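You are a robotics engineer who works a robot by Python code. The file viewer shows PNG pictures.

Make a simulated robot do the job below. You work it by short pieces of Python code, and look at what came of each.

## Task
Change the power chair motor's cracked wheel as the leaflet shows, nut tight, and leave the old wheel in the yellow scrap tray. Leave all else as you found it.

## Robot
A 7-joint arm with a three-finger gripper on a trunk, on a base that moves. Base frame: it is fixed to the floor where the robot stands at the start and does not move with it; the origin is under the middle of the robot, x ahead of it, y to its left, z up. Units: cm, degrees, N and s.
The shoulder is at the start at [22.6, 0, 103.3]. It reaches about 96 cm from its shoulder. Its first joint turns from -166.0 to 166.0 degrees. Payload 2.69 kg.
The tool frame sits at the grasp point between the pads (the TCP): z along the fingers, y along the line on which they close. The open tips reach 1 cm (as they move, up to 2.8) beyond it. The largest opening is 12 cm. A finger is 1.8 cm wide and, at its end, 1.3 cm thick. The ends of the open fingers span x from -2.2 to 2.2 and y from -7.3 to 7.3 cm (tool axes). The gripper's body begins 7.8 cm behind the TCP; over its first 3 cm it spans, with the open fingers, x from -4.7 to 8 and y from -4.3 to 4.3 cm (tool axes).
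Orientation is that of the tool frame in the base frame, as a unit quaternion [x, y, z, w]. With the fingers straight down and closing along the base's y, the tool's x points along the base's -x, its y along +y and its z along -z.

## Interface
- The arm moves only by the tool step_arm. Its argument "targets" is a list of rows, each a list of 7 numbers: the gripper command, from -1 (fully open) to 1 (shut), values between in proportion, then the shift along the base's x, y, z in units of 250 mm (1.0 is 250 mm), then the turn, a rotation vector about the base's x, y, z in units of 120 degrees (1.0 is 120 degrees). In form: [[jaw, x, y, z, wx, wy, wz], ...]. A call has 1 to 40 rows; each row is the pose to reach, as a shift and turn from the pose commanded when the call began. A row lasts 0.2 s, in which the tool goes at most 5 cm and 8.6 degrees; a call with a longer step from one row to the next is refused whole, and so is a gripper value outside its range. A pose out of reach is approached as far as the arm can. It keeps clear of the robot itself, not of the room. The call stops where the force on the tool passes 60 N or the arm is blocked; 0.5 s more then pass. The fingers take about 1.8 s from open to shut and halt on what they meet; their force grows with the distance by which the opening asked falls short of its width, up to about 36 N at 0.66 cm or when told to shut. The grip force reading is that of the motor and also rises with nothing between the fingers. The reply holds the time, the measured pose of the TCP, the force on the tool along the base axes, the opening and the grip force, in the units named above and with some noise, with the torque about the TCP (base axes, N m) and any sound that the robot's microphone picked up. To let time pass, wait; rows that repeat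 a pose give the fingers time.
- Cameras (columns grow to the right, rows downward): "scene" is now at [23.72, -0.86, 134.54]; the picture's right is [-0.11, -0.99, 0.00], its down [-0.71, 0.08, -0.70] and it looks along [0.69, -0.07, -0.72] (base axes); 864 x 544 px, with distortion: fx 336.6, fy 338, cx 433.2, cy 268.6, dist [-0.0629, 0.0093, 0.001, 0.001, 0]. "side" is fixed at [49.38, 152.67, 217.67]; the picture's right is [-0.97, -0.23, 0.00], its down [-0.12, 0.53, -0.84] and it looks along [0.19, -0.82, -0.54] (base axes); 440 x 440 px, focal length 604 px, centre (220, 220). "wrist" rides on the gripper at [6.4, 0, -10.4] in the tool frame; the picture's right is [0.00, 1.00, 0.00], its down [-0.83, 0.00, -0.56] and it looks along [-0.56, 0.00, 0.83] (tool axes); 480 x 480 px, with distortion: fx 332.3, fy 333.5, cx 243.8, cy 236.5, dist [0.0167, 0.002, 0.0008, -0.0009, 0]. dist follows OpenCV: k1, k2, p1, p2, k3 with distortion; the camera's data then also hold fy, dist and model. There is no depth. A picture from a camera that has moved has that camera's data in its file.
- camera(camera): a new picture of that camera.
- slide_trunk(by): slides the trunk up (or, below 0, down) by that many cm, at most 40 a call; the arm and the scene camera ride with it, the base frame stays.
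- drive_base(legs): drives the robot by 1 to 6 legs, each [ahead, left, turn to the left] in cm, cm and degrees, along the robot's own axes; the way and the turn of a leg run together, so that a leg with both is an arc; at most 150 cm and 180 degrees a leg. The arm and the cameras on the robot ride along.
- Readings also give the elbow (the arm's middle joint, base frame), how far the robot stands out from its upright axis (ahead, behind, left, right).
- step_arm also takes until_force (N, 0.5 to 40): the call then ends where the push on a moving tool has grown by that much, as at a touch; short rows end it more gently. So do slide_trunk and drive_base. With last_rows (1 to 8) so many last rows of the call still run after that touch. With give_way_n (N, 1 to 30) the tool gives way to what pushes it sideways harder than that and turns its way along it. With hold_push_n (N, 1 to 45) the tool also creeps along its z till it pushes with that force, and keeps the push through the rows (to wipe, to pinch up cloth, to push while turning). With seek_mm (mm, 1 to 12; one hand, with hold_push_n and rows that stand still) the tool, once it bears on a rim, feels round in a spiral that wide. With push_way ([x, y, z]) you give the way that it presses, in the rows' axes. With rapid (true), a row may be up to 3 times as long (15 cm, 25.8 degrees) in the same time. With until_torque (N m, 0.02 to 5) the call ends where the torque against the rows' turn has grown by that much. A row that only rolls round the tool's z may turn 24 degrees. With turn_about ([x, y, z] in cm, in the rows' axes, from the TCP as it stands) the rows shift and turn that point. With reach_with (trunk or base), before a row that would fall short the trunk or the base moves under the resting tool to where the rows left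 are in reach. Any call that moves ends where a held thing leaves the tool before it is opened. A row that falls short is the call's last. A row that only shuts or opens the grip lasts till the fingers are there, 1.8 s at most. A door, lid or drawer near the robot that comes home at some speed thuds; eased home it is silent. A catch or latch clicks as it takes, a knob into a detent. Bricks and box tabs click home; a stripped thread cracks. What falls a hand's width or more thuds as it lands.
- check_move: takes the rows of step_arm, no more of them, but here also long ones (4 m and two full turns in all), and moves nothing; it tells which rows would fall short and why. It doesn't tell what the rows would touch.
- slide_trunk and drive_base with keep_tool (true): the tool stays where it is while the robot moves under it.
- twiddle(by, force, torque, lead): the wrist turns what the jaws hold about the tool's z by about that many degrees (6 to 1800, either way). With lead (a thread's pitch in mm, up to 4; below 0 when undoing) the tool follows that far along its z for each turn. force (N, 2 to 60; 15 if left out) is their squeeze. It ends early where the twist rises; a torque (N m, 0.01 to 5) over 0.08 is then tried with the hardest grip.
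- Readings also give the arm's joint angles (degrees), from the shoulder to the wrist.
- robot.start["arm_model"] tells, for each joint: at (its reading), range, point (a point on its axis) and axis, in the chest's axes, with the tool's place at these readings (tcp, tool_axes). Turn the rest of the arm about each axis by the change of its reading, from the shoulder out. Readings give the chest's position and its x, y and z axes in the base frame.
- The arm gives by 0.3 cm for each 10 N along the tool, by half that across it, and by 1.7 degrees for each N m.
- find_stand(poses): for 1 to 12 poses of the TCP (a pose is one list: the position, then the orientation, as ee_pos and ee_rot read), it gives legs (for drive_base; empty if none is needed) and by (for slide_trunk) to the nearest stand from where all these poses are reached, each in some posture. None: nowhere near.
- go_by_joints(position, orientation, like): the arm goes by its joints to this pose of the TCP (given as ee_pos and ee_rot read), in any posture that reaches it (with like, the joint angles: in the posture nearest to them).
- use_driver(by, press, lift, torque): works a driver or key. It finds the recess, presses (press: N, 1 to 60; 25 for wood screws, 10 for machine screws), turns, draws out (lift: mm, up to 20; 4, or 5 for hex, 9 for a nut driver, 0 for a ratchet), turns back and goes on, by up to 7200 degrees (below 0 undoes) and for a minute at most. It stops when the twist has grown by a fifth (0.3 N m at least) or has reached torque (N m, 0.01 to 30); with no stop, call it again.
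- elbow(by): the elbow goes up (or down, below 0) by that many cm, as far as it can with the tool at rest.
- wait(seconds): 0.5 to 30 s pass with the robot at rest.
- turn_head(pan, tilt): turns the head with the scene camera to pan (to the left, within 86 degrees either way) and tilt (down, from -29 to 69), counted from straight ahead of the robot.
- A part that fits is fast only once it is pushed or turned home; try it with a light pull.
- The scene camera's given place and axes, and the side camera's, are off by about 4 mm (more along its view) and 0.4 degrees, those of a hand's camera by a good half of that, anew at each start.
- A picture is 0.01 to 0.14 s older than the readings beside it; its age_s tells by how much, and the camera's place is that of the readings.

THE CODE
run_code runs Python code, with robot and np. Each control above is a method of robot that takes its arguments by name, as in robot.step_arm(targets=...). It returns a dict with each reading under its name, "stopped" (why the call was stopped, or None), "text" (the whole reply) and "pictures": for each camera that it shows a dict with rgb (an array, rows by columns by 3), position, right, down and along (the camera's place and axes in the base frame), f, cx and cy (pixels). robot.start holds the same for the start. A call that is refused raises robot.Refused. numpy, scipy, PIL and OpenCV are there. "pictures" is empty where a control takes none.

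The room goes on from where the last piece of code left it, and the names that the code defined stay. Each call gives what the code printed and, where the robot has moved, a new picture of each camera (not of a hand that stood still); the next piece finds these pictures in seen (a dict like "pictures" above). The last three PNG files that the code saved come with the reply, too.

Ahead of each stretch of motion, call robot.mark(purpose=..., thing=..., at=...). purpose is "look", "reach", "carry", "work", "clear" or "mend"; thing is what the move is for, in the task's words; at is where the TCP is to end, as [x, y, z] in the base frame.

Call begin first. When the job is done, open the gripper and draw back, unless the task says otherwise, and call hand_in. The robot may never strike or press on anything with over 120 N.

Request:
begin()

```text
The code runs in /workdir/runs/start0.
clock: 0.0
ee_pos: [59.51, 22.23, 102.1]
ee_rot: [0.001, 1.0, 0.001, 0.0]
wrist_force: [0.2, -0.4, -0.4]
torque: [-0.04, -0.02, 0.0]
opening: 12.02
grip_force: 0.1
joint angles: [-85.5, 100.9, 63.9, 107.0, -109.2, -110.9, -27.6]
elbow: [28.53, 34.7, 111.71]
trunk travel left (down, up): [-61.0, 0.3]
robot x, y, heading: [0.04, -0.13, 0.2]
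stands out: [64.4, 30.6, 41.5, 30.6]
chest position: [12.63, 0.02, 103.4]
chest axes: [[1.0, 0.0, 0.0], [0.0, 1.0, 0.0], [0.0, 0.0, 1.0]]
head pan, tilt: [-6.1, 45.7]
at 0 s; pictures: scene, wrist, side
```

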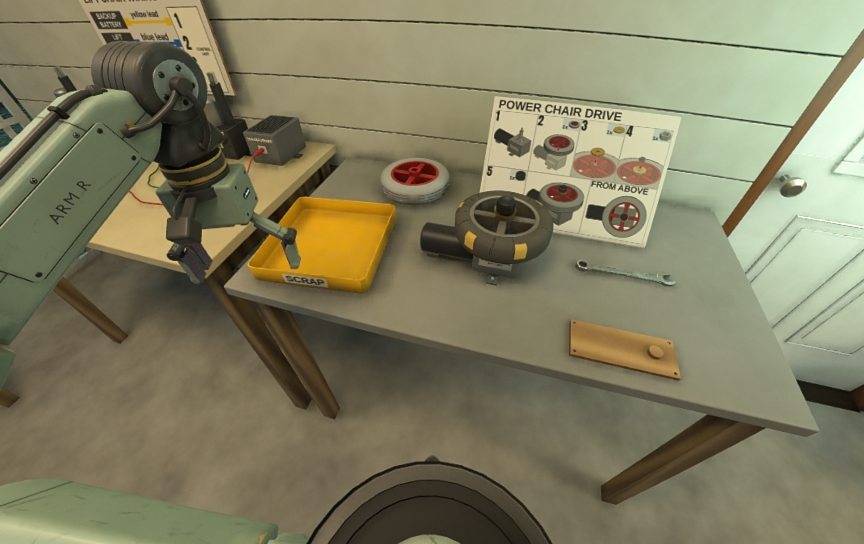

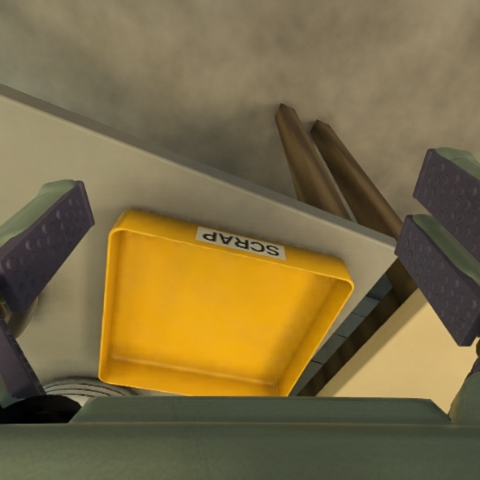

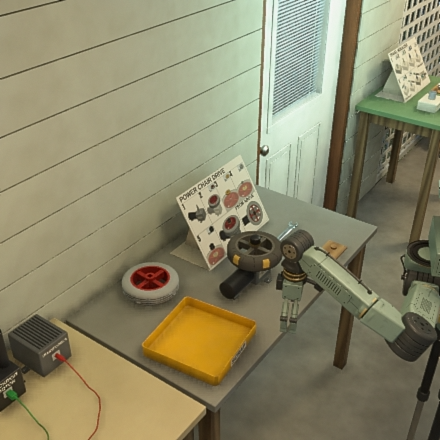

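```python
import cv2, numpy as np
from PIL import Image
print(robot.start.keys())
for k,v in robot.start.items():
    if k not in('pictures',): print(k, v)
P=robot.start['pictures']
for k,v in P.items():
    print(k,{a:b for a,b in v.items() if a!='rgb'})
def crop(p,x0,y0,x1,y1,s,name):
    im=p['rgb'] if isinstance(p,dict) else p
    c=cv2.resize(np.asarray(im)[y0:y1,x0:x1],None,fx=s,fy=s,interpolation=cv2.INTER_CUBIC)
    Image.fromarray(c).save(name)
crop(P['scene'],470,85,700,260,5,'a.png')
crop(P['scene'],370,140,700,390,4,'b.png')
crop(P['side'],110,140,360,390,4,'c.png')
```

```text
dict_keys(['stopped', 'text', 'clock', 'ee_pos', 'ee_rot', 'wrist_force', 'torque', 'opening', 'grip_force', 'joint angles', 'elbow', 'trunk travel left (down, up)', 'robot x, y, heading', 'stands out', 'chest position', 'chest axes', 'head pan, tilt', 'pictures', 'arm_model'])
stopped None
text clock: 0.0
ee_pos: [59.51, 22.23, 102.1]
ee_rot: [0.001, 1.0, 0.001, 0.0]
wrist_force: [0.2, -0.4, -0.4]
torque: [-0.04, -0.02, 0.0]
opening: 12.02
grip_force: 0.1
joint angles: [-85.5, 100.9, 63.9, 107.0, -109.2, -110.9, -27.6]
elbow: [28.53, 34.7, 111.71]
trunk travel left (down, up): [-61.0, 0.3]
robot x, y, heading: [0.04, -0.13, 0.2]
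stands out: [64.4, 30.6, 41.5, 30.6]
chest position: [12.63, 0.02, 103.4]
chest axes: [[1.0, 0.0, 0.0], [0.0, 1.0, 0.0], [0.0, 0.0, 1.0]]
head pan, tilt: [-6.1, 45.7]
clock 0.0
ee_pos [59.51, 22.23, 102.1]
ee_rot [0.001, 1.0, 0.001, 0.0]
wrist_force [0.2, -0.4, -0.4]
torque [-0.04, -0.02, 0.0]
opening 12.02
grip_force 0.1
joint angles [-85.5, 100.9, 63.9, 107.0, -109.2, -110.9, -27.6]
elbow [28.53, 34.7, 111.71]
trunk travel left (down, up) [-61.0, 0.3]
robot x, y, heading [0.04, -0.13, 0.2]
stands out [64.4, 30.6, 41.5, 30.6]
chest position [12.63, 0.02, 103.4]
chest axes [[1.0, 0.0, 0.0], [0.0, 1.0, 0.0], [0.0, 0.0, 1.0]]
head pan, tilt [-6.1, 45.7]
arm_model {'at': [-85.52, 100.94, 63.95, 107.03, -109.23, -110.89, -27.63], 'range': [[-164.0, 164.0], [-66.0, 124.0], [-147.0, 147.0], [2.0, 147.0], [-164.0, 164.0], [-115.0, 115.0], [-172.0, 172.0]], 'point': [[10.0, 0.0, 10.0], [10.0, 0.0, 0.0], [10.83, 10.57, 2.05], [15.9, 34.7, 8.36], [26.61, 32.85, 13.55], [46.87, 22.24, 22.28], [46.87, 22.24, 15.28]], 'axis': [[0.0, 0.0, -1.0], [0.9969, -0.0782, 0.0], [0.0767, 0.9788, 0.1898], [0.4512, 0.1357, -0.8821], [0.8277, -0.4333, 0.3567], [-0.4638, -0.8859, -0.0001], [0.0001, 0.0, -1.0]], 'slides': [False, False, False, False, False, False, False], 'tcp': [46.87, 22.24, -1.26], 'tool_axes': [[-1.0, 0.0, -0.0001], [0.0, 1.0, 0.0], [0.0001, 0.0, -1.0]]}
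scene {'position': array([ 23.72,  -0.86, 134.54]), 'right': array([-0.106 , -0.9944,  0.    ]), 'down': array([-0.7117,  0.0758, -0.6984]), 'along': array([ 0.6945, -0.074 , -0.7157]), 'f': 336.6, 'cx': 433.2, 'cy': 268.6, 'fy': 338.0, 'dist': array([-0.0629,  0.0093,  0.001 ,  0.001 ,  0.    ]), 'model': 'radial', 'age_s': 0.111}
wrist {'position': array([ 53.16,  22.13, 112.4 ]), 'right': array([-4.8e-03,  1.0e+00, -4.0e-04]), 'down': array([0.831 , 0.0042, 0.5563]), 'along': array([ 0.5563,  0.0023, -0.831 ]), 'f': 332.3, 'cx': 243.8, 'cy': 236.5, 'fy': 333.5, 'dist': array([ 0.0167,  0.002 ,  0.0008, -0.0009,  0.    ]), 'model': 'radial', 'age_s': 0.105}
side {'position': array([ 49.38, 152.67, 217.67]), 'right': array([-0.9733, -0.2296,  0.    ]), 'down': array([-0.1248,  0.529 , -0.8394]), 'along': array([ 0.1927, -0.8169, -0.5436]), 'f': 604.4, 'cx': 220.0, 'cy': 220.0, 'age_s': 0.098}
at 0 s; pictures: a.png, b.png, c.png
```

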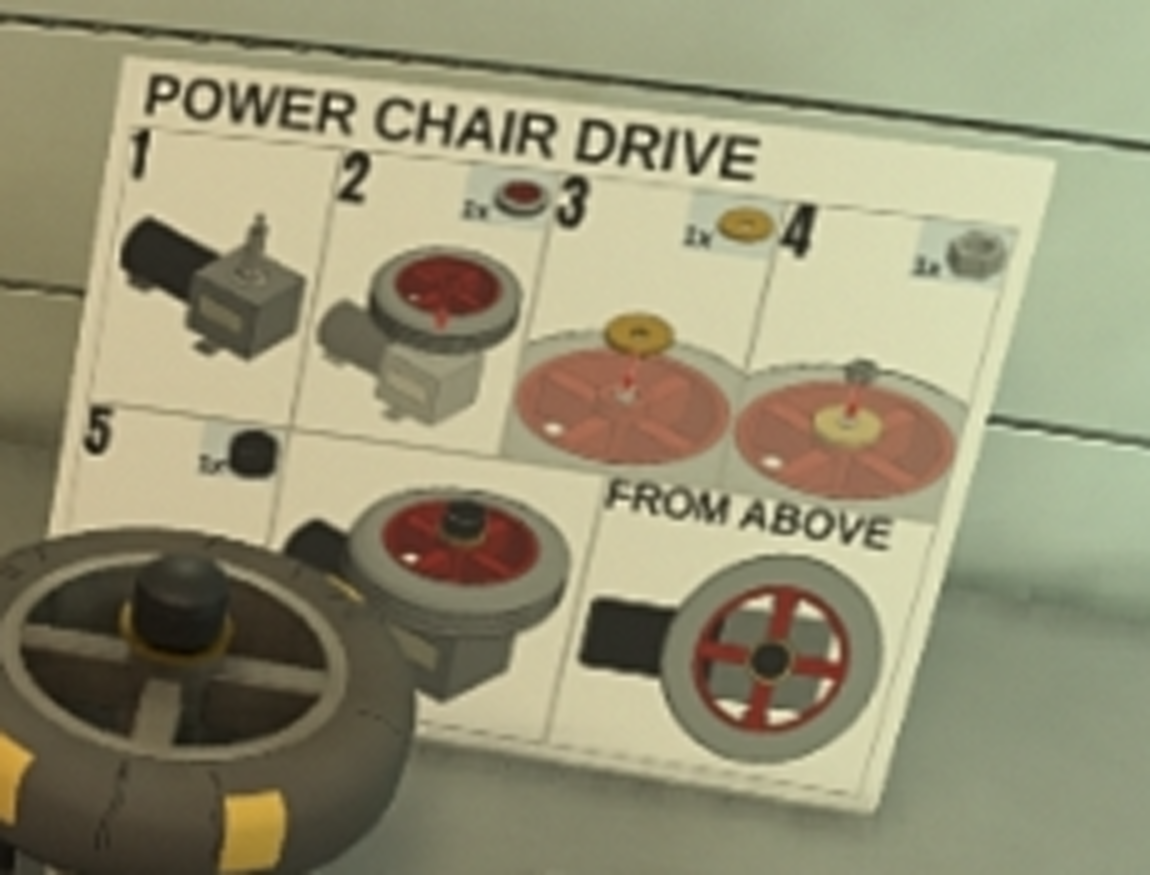

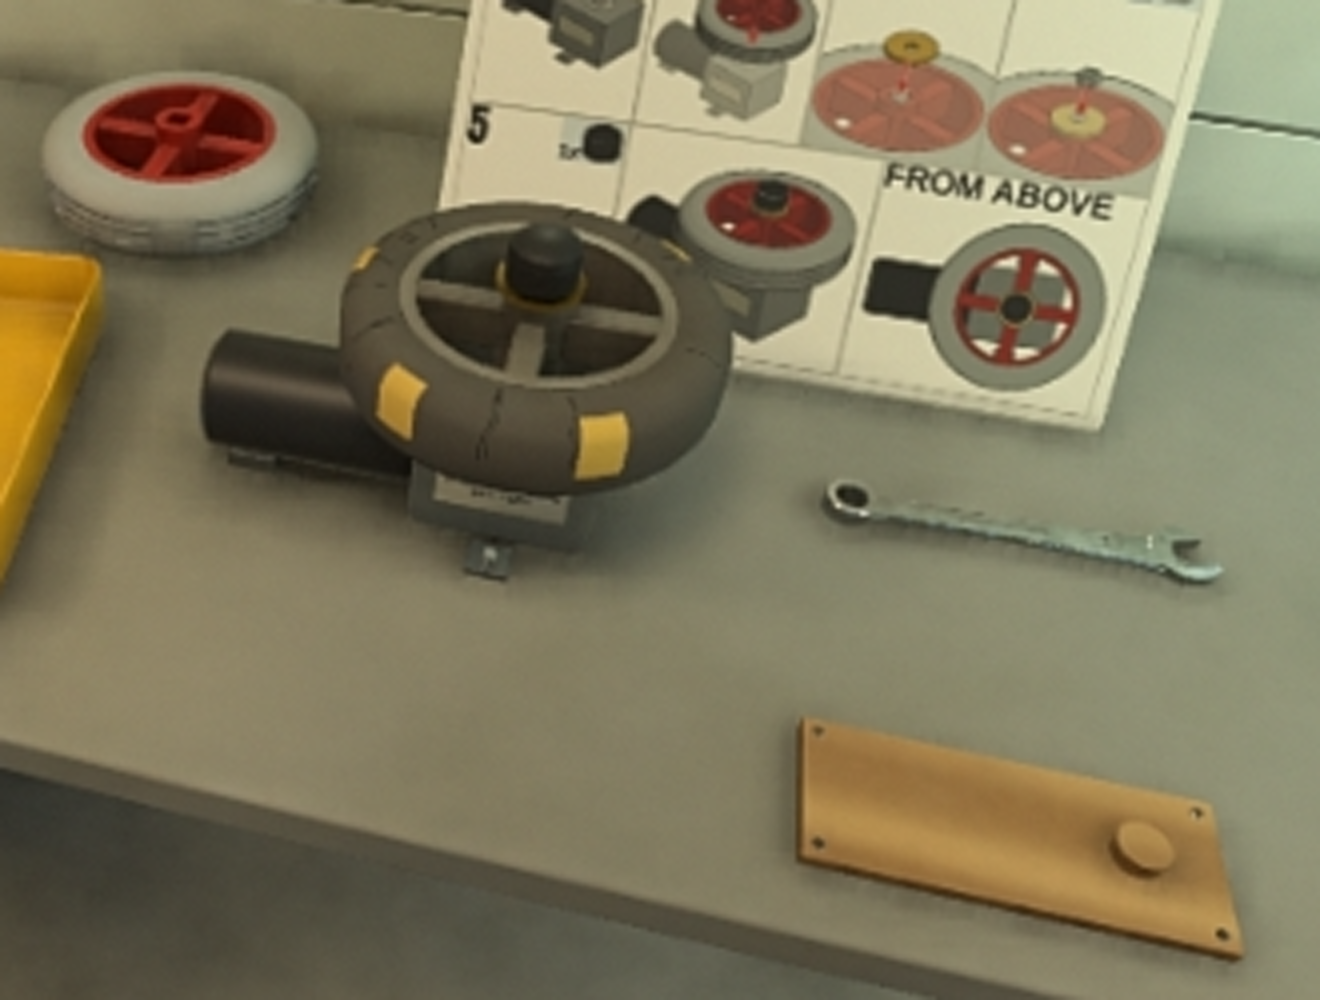

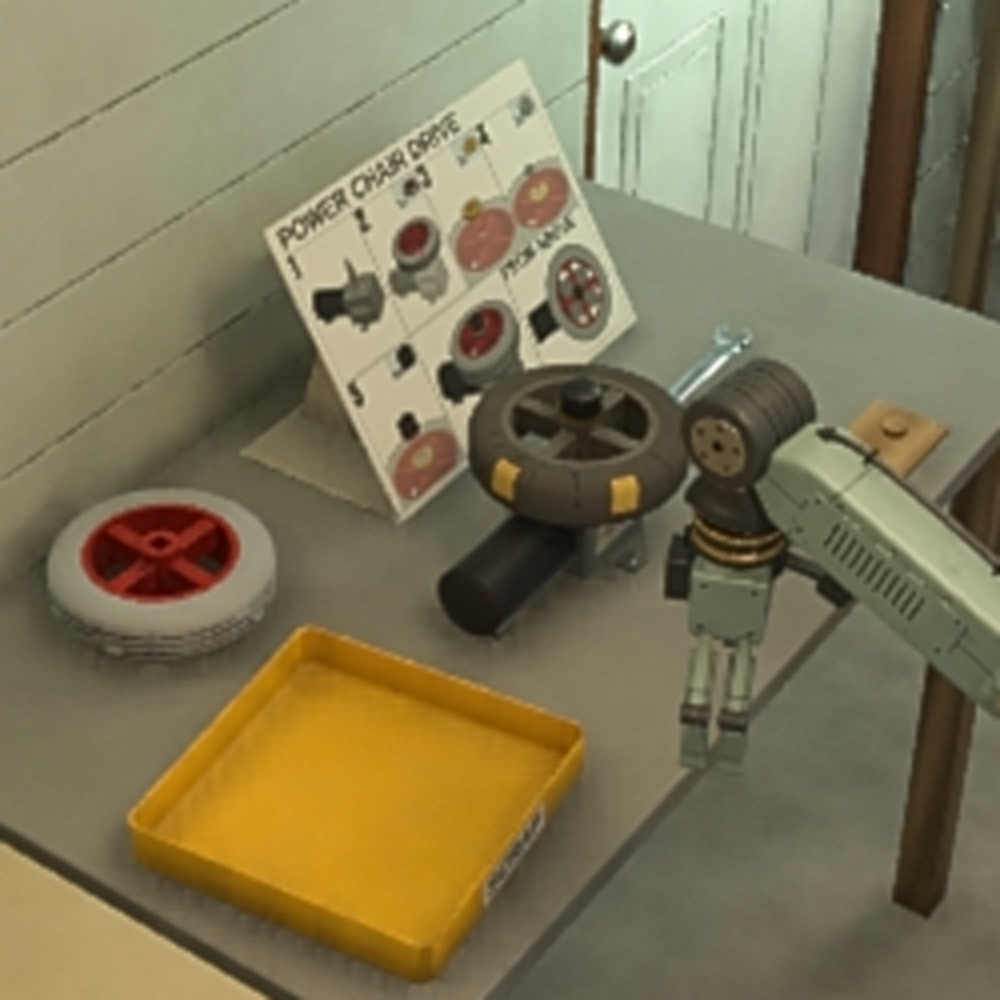

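```python
from scipy.spatial.transform import Rotation as Rot
def Kd(p):
    K=np.array([[p['f'],0,p['cx']],[0,p.get('fy',p['f']),p['cy']],[0,0,1.]])
    d=np.array(p.get('dist',np.zeros(5)),float)
    return K,d
def Rm(p):
    R=np.array([p['right'],p['down'],p['along']],float).T
    u,s,vt=np.linalg.svd(R); return u@vt
def ray(p,uv):
    K,d=Kd(p)
    n=cv2.undistortPointsIter(np.array([[uv]],float),K,d,None,None,(3,50,1e-9))[0,0]
    v=Rm(p)@np.array([n[0],n[1],1.]); return np.array(p['position'],float),v/np.linalg.norm(v)
def proj(p,X):
    K,d=Kd(p); X=np.atleast_2d(np.array(X,float))
    Xc=(X-np.array(p['position']))@Rm(p)
    return cv2.projectPoints(Xc,np.zeros(3),np.zeros(3),K,d)[0][:,0]
def onz(p,uv,z):
    o,v=ray(p,uv); return o+v*(z-o[2])/v[2]
def tri(*a):
    A=np.zeros((3,3));b=np.zeros(3);rs=[ray(p,uv) for p,uv in a]
    for o,v in rs:
        M=np.eye(3)-np.outer(v,v);A+=M;b+=M@o
    X=np.linalg.solve(A,b)
    return X,[float(np.linalg.norm(np.cross(X-o,v))) for o,v in rs]
def avg(cam,n=8):
    ims=[]
    for i in range(n):
        r=robot.camera(camera=cam); p=r['pictures'][cam]; ims.append(p['rgb'].astype(float))
    p=dict(p); p['rgb']=np.clip(np.mean(ims,0),0,255).astype(np.uint8); return p
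np.set_printoptions(precision=2,suppress=True)
S0=avg('scene');D0=avg('side')
print(robot.camera(camera='scene')['text'])
S,D=S0,D0
print('cap top',tri((S,(370+545/4,140+240/4)),(D,(110+581/4,140+387/4))))
print('new hub',tri((S,(370+177/4,140+116/4)),(D,(110+160/4,140+540/4))))
print('boss',tri((S,(370+1143/4,140+843/4)),(D,(110+895/4,140+424/4))))
print('foot screw',tri((S,(370+488/4,140+555/4)),(D,(110+632/4,140+558/4))))
print('leaflet TL',tri((S,(470+123/5,85+57/5)),(D,(110+264/4,140+228/4))))
print('leaflet TR',tri((S,(470+1055/5,85+160/5)),(D,(110+523/4,140+61/4))))
print('leaflet BR',tri((S,(470+876/5,85+812/5)),(D,(110+636/4,140+319/4))))
crop(S,560,240,690,300,9,'a.png')
crop(S,440,175,570,295,8,'b.png')
crop(S,372,148,460,212,12,'c.png')
```

```text
taken
cap top (array([ 77.58, -21.1 ,  96.83]), [0.08012407280422021, 0.08012407280420773])
new hub (array([111.73,  -4.87,  85.74]), [0.2942432367690965, 0.2942432367691377])
boss (array([ 50.39, -44.75,  81.06]), [0.05219517963999763, 0.05219517963999457])
foot screw (array([ 71.95, -18.98,  80.34]), [0.06578394386888448, 0.06578394386888736])
leaflet TL (array([107.46, -24.89, 106.55]), [0.32431336886823653, 0.3243133688682516])
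leaflet TR (array([ 91.7 , -63.53, 106.6 ]), [0.17604890111788588, 0.17604890111786517])
leaflet BR (array([ 78.27, -59.27,  80.02]), [0.09012716862711051, 0.09012716862710501])
at 0 s; pictures: a.png, b.png, c.png
```

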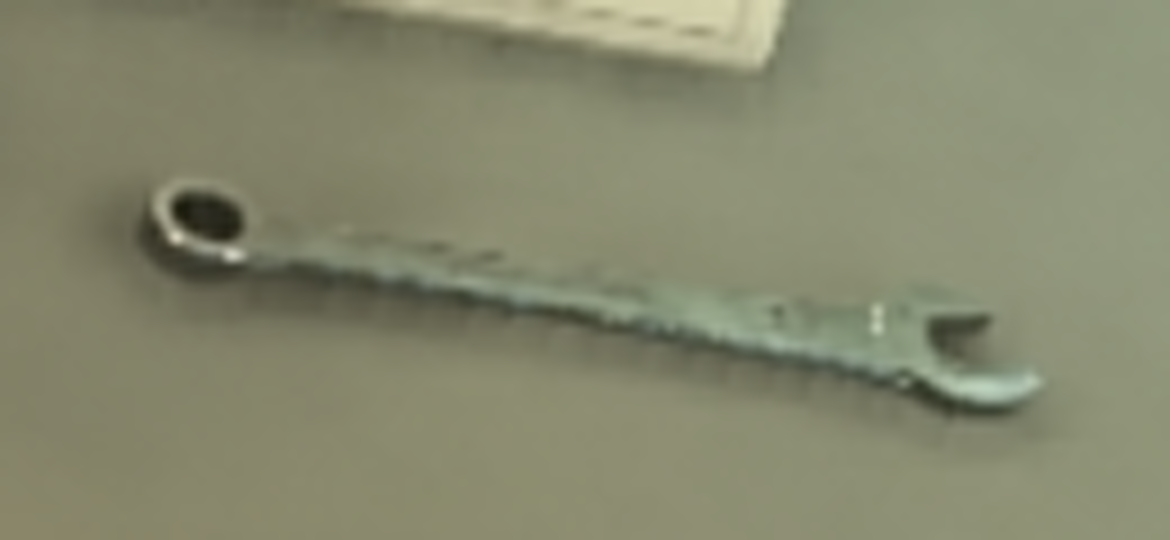

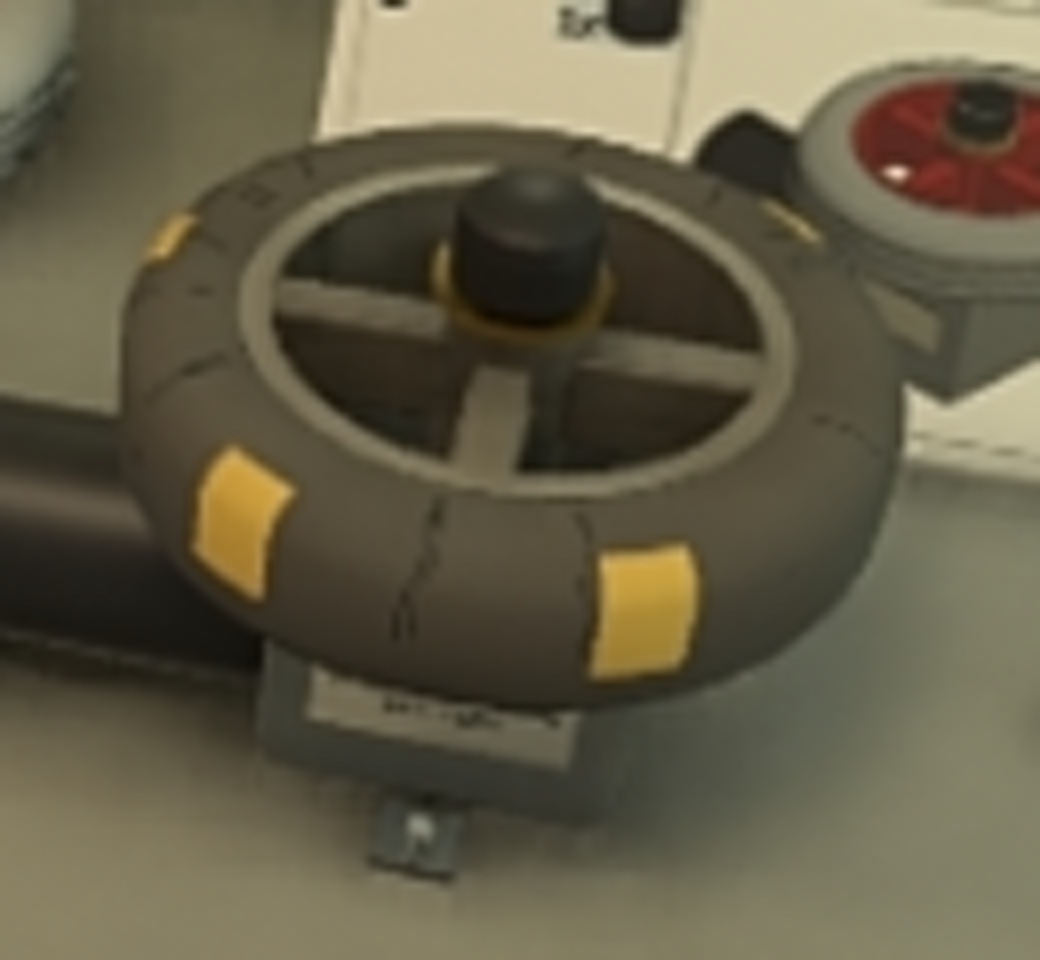

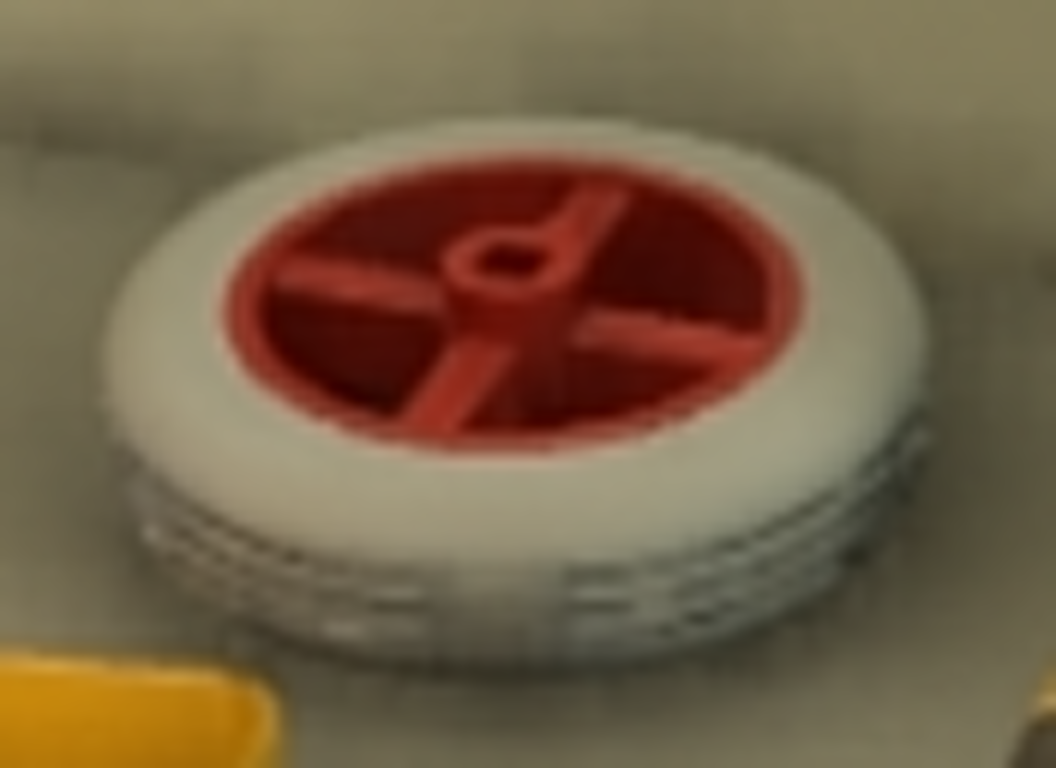

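```python
def plan(p,cx,cy,z,half,res=900,name=None,grid=5):
    # image up = +x, left = +y
    s=2*half/res
    jj,ii=np.meshgrid(np.arange(res),np.arange(res))
    X=np.stack([cx-(ii-res/2)*s,cy-(jj-res/2)*s,np.full(ii.shape,z,float)],-1).reshape(-1,3)
    K,d=Kd(p);Xc=(X-np.array(p['position']))@Rm(p)
    x=Xc[:,0]/Xc[:,2];y=Xc[:,1]/Xc[:,2];r2=x*x+y*y;k=1+d[0]*r2+d[1]*r2*r2
    u=K[0,0]*(x*k+2*d[2]*x*y+d[3]*(r2+2*x*x))+K[0,2];v=K[1,1]*(y*k+d[2]*(r2+2*y*y)+2*d[3]*x*y)+K[1,2]
    im=cv2.remap(p['rgb'],u.reshape(res,res).astype(np.float32),v.reshape(res,res).astype(np.float32),cv2.INTER_CUBIC)
    if grid:
        ov=im.copy()
        for g in np.arange(np.ceil((cx-half)/grid)*grid,cx+half,grid):
            i=int(round(res/2-(g-cx)/s));cv2.line(ov,(0,i),(res,i),(0,255,255),1);cv2.putText(ov,'%g'%g,(2,i-2),0,.45,(0,255,255),1);cv2.putText(im,'%g'%g,(2,i-2),0,.45,(0,255,255),1)
        for g in np.arange(np.ceil((cy-half)/grid)*grid,cy+half,grid):
            j=int(round(res/2-(g-cy)/s));cv2.line(ov,(j,0),(j,res),(0,255,255),1);cv2.putText(ov,'%g'%g,(j+2,12),0,.45,(0,255,255),1);cv2.putText(im,'%g'%g,(j+2,12),0,.45,(0,255,255),1)
        im=cv2.addWeighted(im,.7,ov,.3,0)
    if name: Image.fromarray(im).save(name)
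    return im
plan(S,80,-20,80,55,1100,'a.png',10)
plan(S,77.5,-21,93,12,900,'b.png',2)
plan(S,111.5,-5,85,12,900,'c.png',2)
for uv in [(560+205/9,240+213/9),(560+975/9,240+345/9)]: print(onz(S,uv,80.7))
```

```text
[ 73.92 -40.71  80.7 ]
[ 67.44 -58.38  80.7 ]
at 0 s; pictures: a.png, b.png, c.png
```

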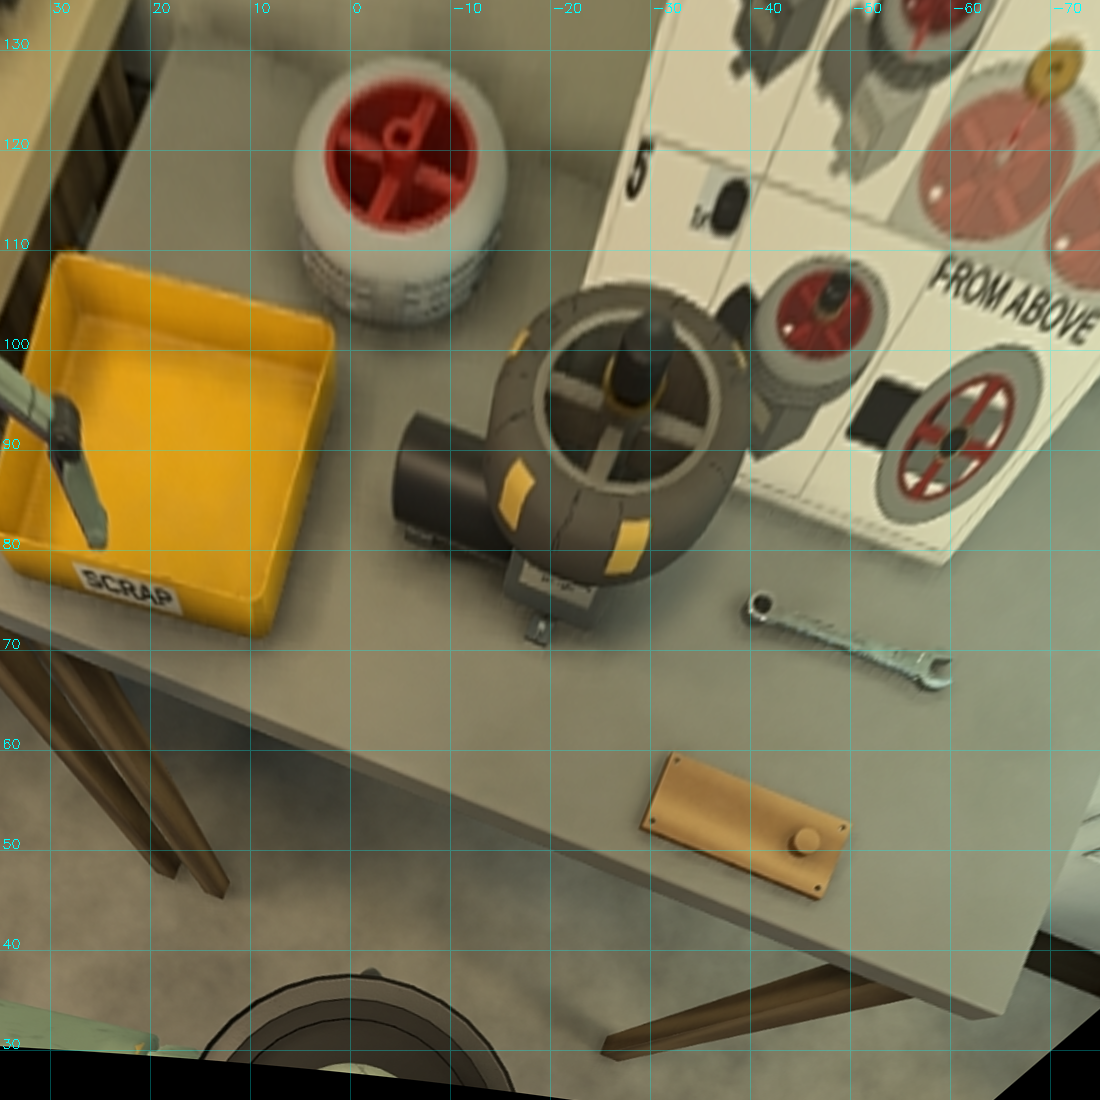

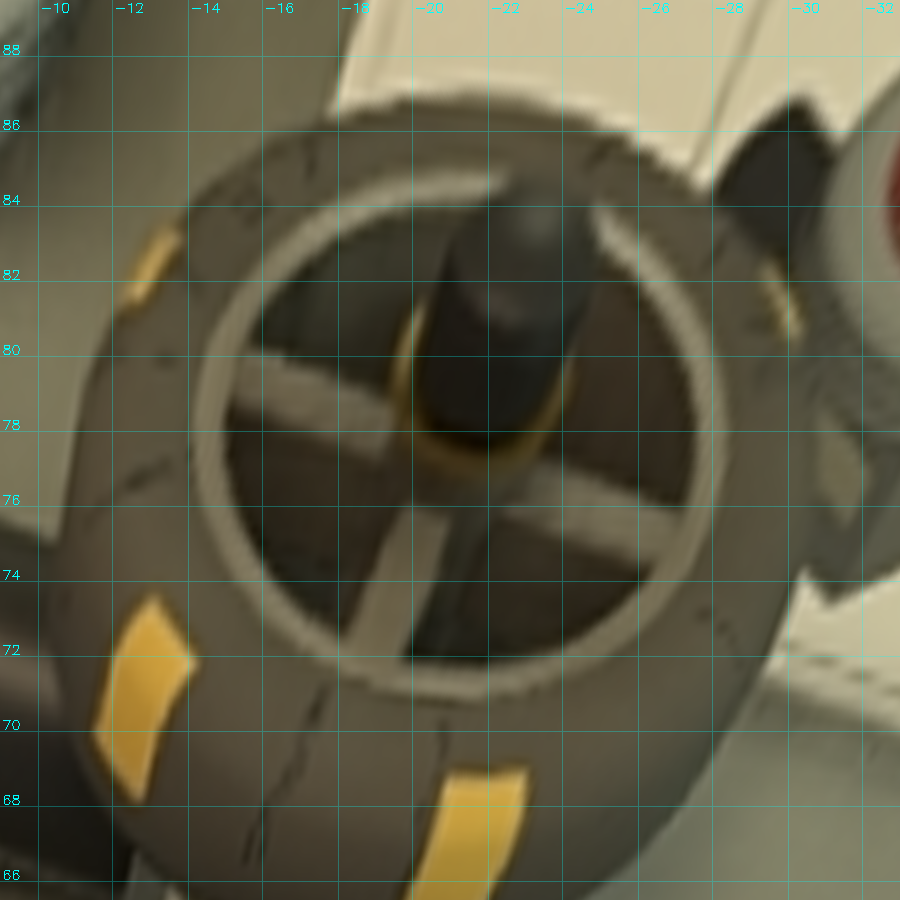

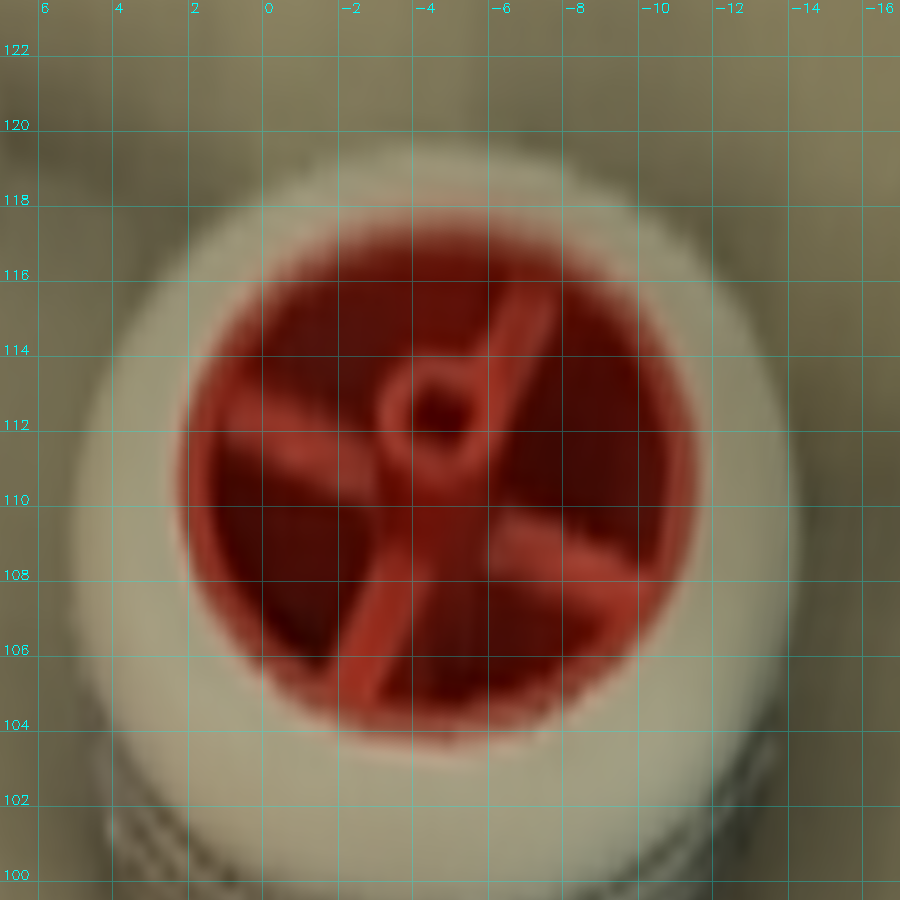

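```python
R0=Rot.from_quat([0,1,0,0])
def ori(yaw): return Rot.from_euler('z',yaw,degrees=True)*R0
def pose(x,y,z,yaw): return [x,y,z]+list(ori(yaw).as_quat())
ps=[pose(77.6,-21,96,-22),pose(77.6,-21,108,-22),pose(111,-5,86.5,-22),pose(111,-5,95,-22),pose(88,17,87,-22),pose(53,-35,84,-60),pose(50.5,-45,84,-60),pose(70,-52,83,70),pose(70,-52,100,70)]
print(robot.find_stand(poses=ps)['text'])
AM=robot.start['arm_model']
def fk(q):
    R=np.eye(3);t=np.zeros(3);pts=[]
    for i in range(7):
        a=np.array(AM['axis'][i]);a=a/np.linalg.norm(a);p=np.array(AM['point'][i])
        pts.append(R@p+t)
        Ri=Rot.from_rotvec(a*np.radians(q[i]-AM['at'][i])).as_matrix()
        t=t+R@(p-Ri@p);R=R@Ri
    return R@np.array(AM['tcp'])+t,R@np.array(AM['tool_axes']).T,np.array(pts)
for j4 in (2,10,20,30,40,60):
    q=list(AM['at']);q[3]=j4;_,_,pts=fk(q);print(j4,np.linalg.norm(pts[5]-pts[1]))
# tray rim corners
for a,b in [((298,197),(110+131/4,140+820/4)),((396,205),(110+305/4,140+628/4)),((368,281),(110+584/4,140+727/4)),((248,265),(110+428/4,140+948/4))]:
    print(tri((S,a),(D,b)))
print(onz(S,(226,287),80),onz(S,(818,430),80))
print('legs',onz(S,(331,416),0),onz(S,(610,500),0),onz(S,(303,406),0))
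crop(P['wrist'],0,0,480,480,2,'a.png')
crop(D,250,210,440,440,5,'b.png')
crop(S,80,30,320,300,4,'c.png')
```

```text
legs: [[37.5, 0.0, 0.0]]
by: 0.0
2 72.11343615791525
10 72.3418125651394
20 72.131694575051
30 71.37261084305007
40 70.07033845494733
60 65.8799305937959
(array([103.21,  27.03,  84.42]), [0.336132046609323, 0.3361320466093186])
(array([96.94,  1.04, 83.74]), [0.041371961433897736, 0.04137196143389805])
(array([71.51,  7.49, 83.38]), [0.20850427499663807, 0.20850427499664653])
(array([78.27, 33.68, 83.98]), [0.10479548231976661, 0.10479548231976436])
[75.91 39.51 80.  ] [ 33.61 -65.1   80.  ]
legs [77.73 34.19  0.  ] [ 37.93 -63.39   0.  ] [82.82 46.    0.  ]
at 0 s; pictures: scene, wrist, side, a.png, b.png, c.png
```

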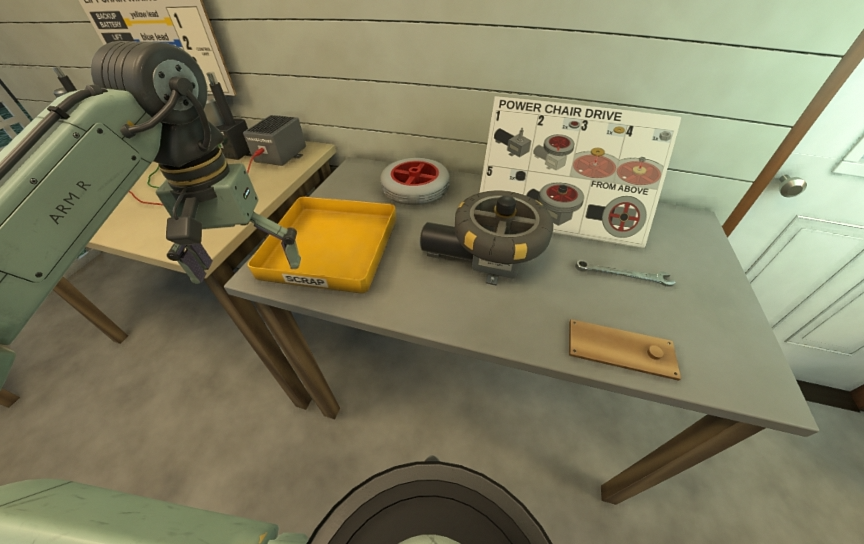

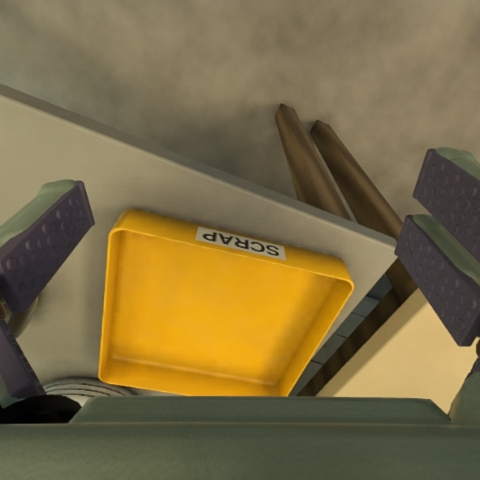

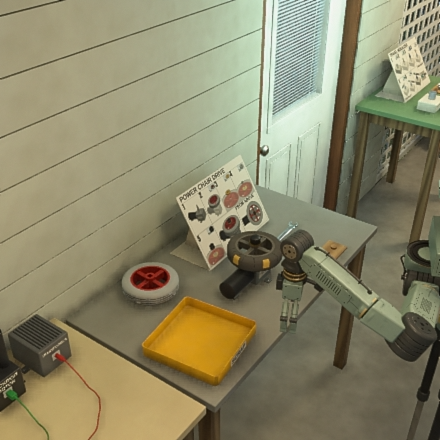

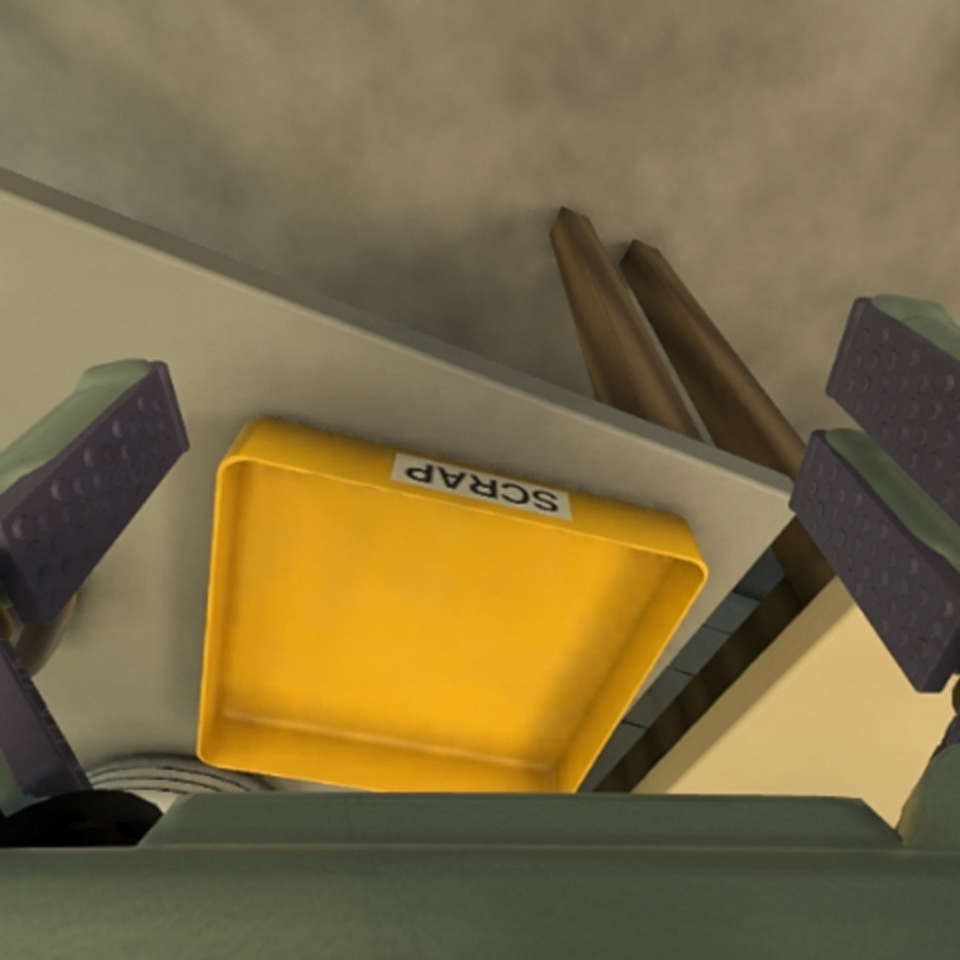

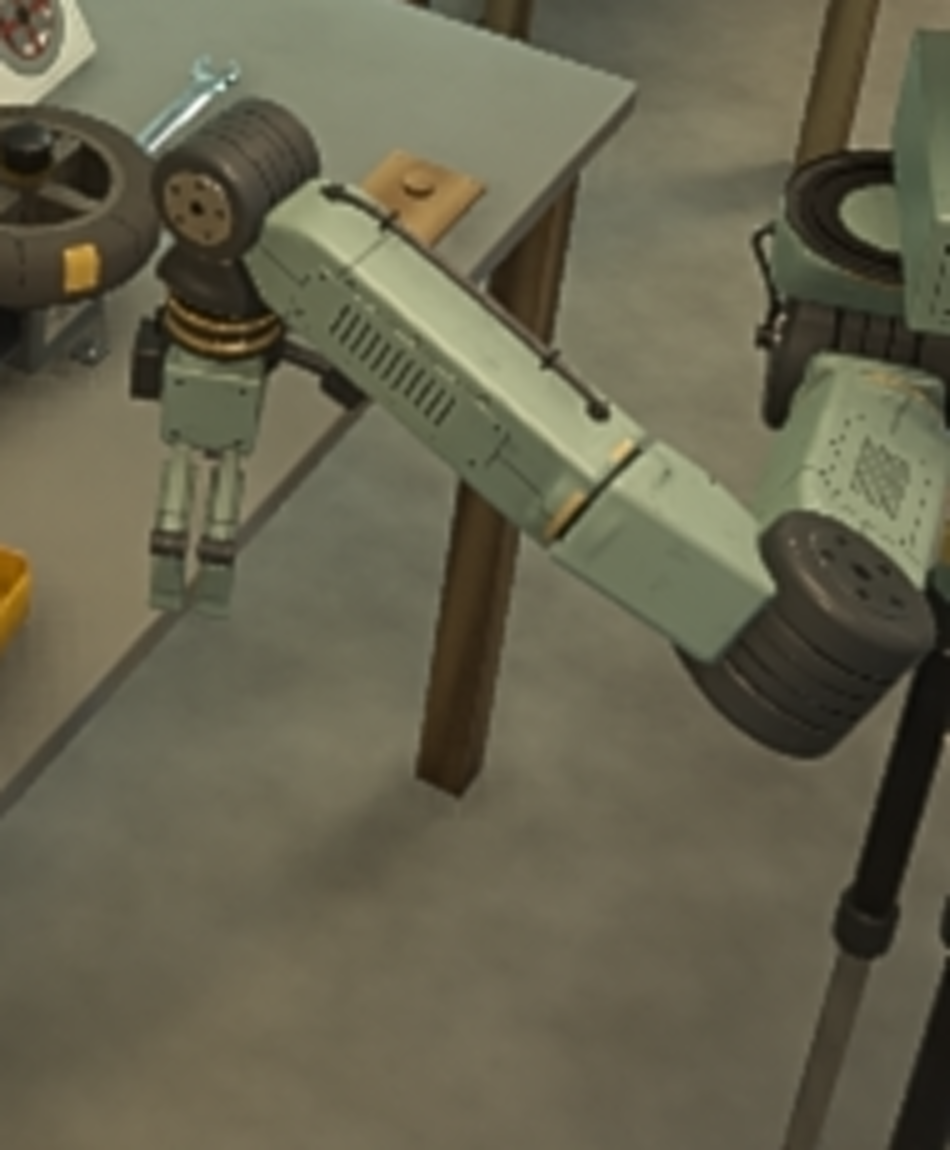

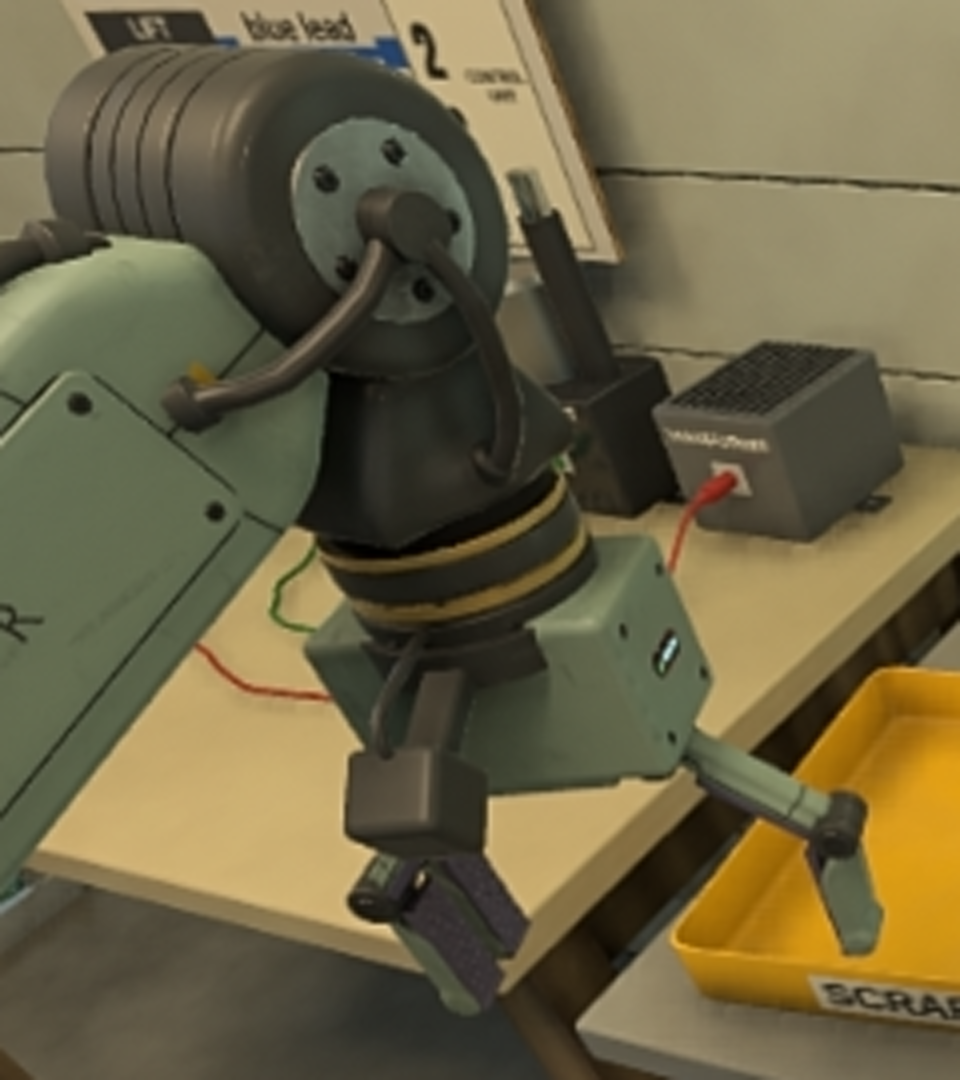

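```python
from scipy.optimize import least_squares
rng=np.array(AM['range'])
def ik(pos,R,q0):
    Rt=R.as_matrix()
    def f(q):
        p,Rq,_=fk(q)
        return np.r_[p-pos,20*Rot.from_matrix(Rq@Rt.T).as_rotvec(),1e-3*(q-q0)]
    r=least_squares(f,np.clip(q0,rng[:,0]+.1,rng[:,1]-.1),bounds=(rng[:,0],rng[:,1]))
    return r.x,np.linalg.norm(r.fun[:6])
q0=np.array(AM['at'])
for d in (35,45,55,62,66,69):
    for z in (83,95,102,108):
        q,e=ik(np.array([10+d,0,z-103.4]),ori(0),q0)
        print(d,z,q.round(0),round(e,2),fk(q)[2][3].round(0))
def rows_to(p,R,cur,curR,jaw=-1):
    return [jaw]+list((np.array(p)-cur)/25)+list((R*curR.inv()).as_rotvec(degrees=True)/120)
cur=np.array(robot.start['ee_pos'])
for d,z in((64,87),(64,95),(64,100),(67,87),(67,95),(40,108)):
    print(d,z,robot.check_move(targets=[rows_to([22.6+d,0,z],R0,cur,R0)])['text'])
```

```text
35 83 [-66.  88.  84. 133. -93. -96. -67.] 0.0 [28. 32. -1.]
35 95 [ -67.  104.   71.  128. -113.  -96.  -64.] 0.0 [27. 31. 10.]
35 102 [ -68.  112.   64.  121. -122.  -99.  -61.] 0.0 [25. 29. 15.]
35 108 [ -69.  117.   60.  114. -128. -103.  -58.] 0.0 [24. 28. 18.]
45 83 [-57.  88.  84. 114. -91. -96. -57.] 0.0 [33. 28. -1.]
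45 95 [ -56.  101.   75.  109. -106. -100.  -56.] 0.0 [32. 27.  8.]
45 102 [ -56.  108.   71.  103. -113. -103.  -54.] 0.0 [32. 26. 12.]
45 108 [ -55.  114.   68.   97. -118. -107.  -51.] 0.0 [31. 24. 16.]
55 83 [-46.  89.  84.  92. -89. -96. -46.] 0.0 [38. 23. -0.]
55 95 [ -44.  100.   78.   87.  -99. -102.  -45.] 0.0 [38. 22.  7.]
55 102 [ -43.  106.   75.   81. -104. -107.  -43.] 0.0 [38. 21. 11.]
55 108 [ -40.  111.   73.   74. -107. -111.  -40.] 0.0 [37. 19. 14.]
62 83 [-36.  90.  85.  73. -88. -95. -37.] 0.0 [41. 19.  0.]
62 95 [ -34.  100.   80.   67.  -95. -103.  -35.] 0.0 [41. 17.  7.]
62 102 [ -31.  106.   78.   60.  -98. -108.  -32.] 0.0 [41. 15. 11.]
62 108 [ -27.  111.   77.   51.  -99. -113.  -28.] 0.0 [41. 12. 14.]
66 83 [-30.  90.  85.  59. -88. -94. -30.] 0.0 [43. 15.  0.]
66 95 [ -27.  100.   81.   52.  -93. -103.  -27.] 0.0 [43. 13.  7.]
66 102 [ -22.  106.   80.   43.  -94. -108.  -23.] 0.0 [43. 10. 11.]
66 108 [ -14.  112.   81.   26.  -92. -113.  -14.] 0.0 [43.  5. 14.]
69 83 [-23.  91.  85.  46. -87. -94. -23.] 0.0 [45. 11.  1.]
69 95 [ -18.  101.   83.   36.  -91. -103.  -18.] 0.0 [45.  8.  7.]
69 102 [  -6.  107.   85.   12.  -88. -108.   -6.] 0.08 [44.  0. 11.]
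69 108 [  -6.  112.   79.   11.  -83. -110.   -6.] 1.46 [43.  0. 14.]
64 87 every row is in reach
64 95 every row is in reach
64 100 every row is in reach
67 87 every row is in reach
67 95 every row is in reach
40 108 every row is in reach
at 0 s; pictures: scene, wrist, side
```

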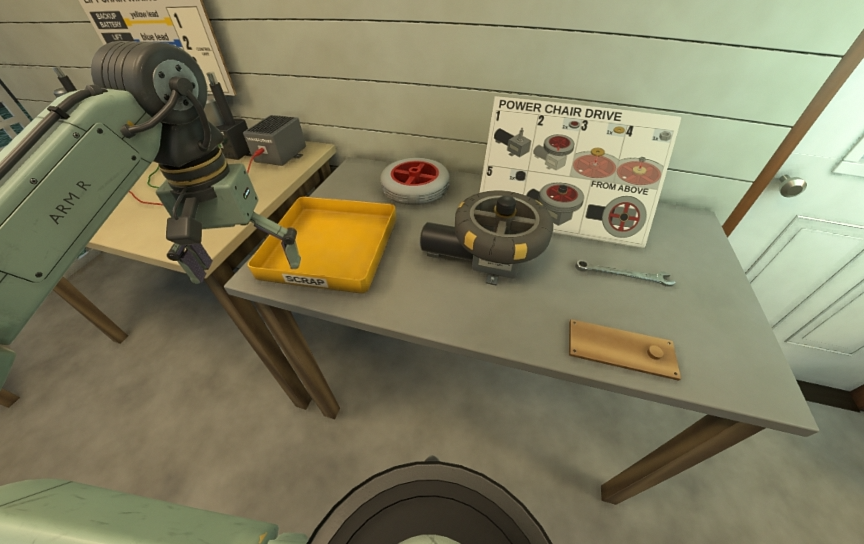

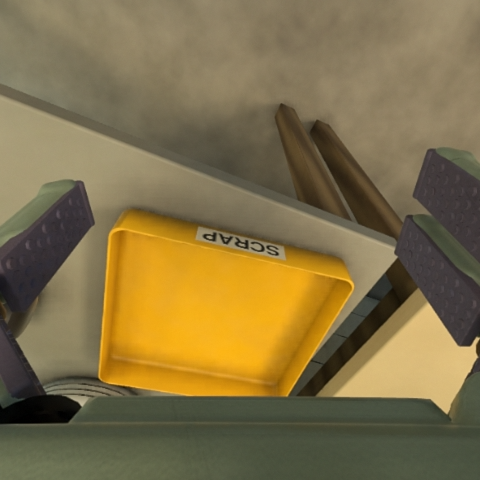

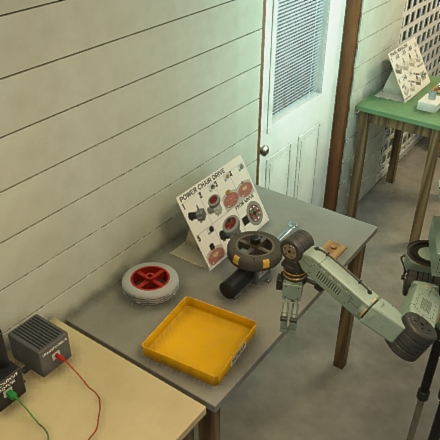

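```python
robot.mark(purpose='reach',thing='cap on the wheel nut',at=[83.5,25.2,102.1])
r=robot.drive_base(legs=[[24,3,0]]);print(r['text'])
r=robot.turn_head(pan=-38,tilt=46);print(r['text'])
last=r
```

```text
clock: 2.1
ee_pos: [83.18, 25.31, 102.06]
ee_rot: [0.0, 1.0, 0.001, 0.0]
wrist_force: [-0.1, -1.1, 0.1]
torque: [-0.03, -0.01, -0.01]
opening: 12.02
grip_force: 0.1
joint angles: [-85.5, 100.9, 63.9, 107.0, -109.2, -110.9, -27.6]
elbow: [52.2, 37.77, 111.67]
trunk travel left (down, up): [-61.0, 0.3]
robot x, y, heading: [23.6, 2.91, 0.2]
stands out: [64.4, 30.6, 41.5, 30.6]
chest position: [36.31, 3.1, 103.32]
chest axes: [[1.0, 0.0017, -0.0002], [-0.0017, 1.0, -0.0001], [0.0002, 0.0001, 1.0]]
head pan, tilt: [-6.1, 45.7]
clock: 3.5
ee_pos: [83.21, 25.31, 102.07]
ee_rot: [0.0, 1.0, 0.001, 0.0]
wrist_force: [0.1, -0.1, 0.0]
torque: [0.02, -0.03, 0.02]
opening: 12.02
grip_force: 0.0
joint angles: [-85.5, 100.9, 63.9, 107.0, -109.2, -110.9, -27.6]
elbow: [52.2, 37.77, 111.67]
trunk travel left (down, up): [-61.0, 0.3]
robot x, y, heading: [23.72, 2.8, 0.0]
stands out: [64.4, 30.6, 41.5, 30.6]
chest position: [36.35, 3.1, 103.32]
chest axes: [[1.0, 0.0017, 0.0], [-0.0017, 1.0, 0.0], [0.0, 0.0, 1.0]]
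head pan, tilt: [-38.1, 46.1]
at 3 s; pictures: scene, wrist, side
```

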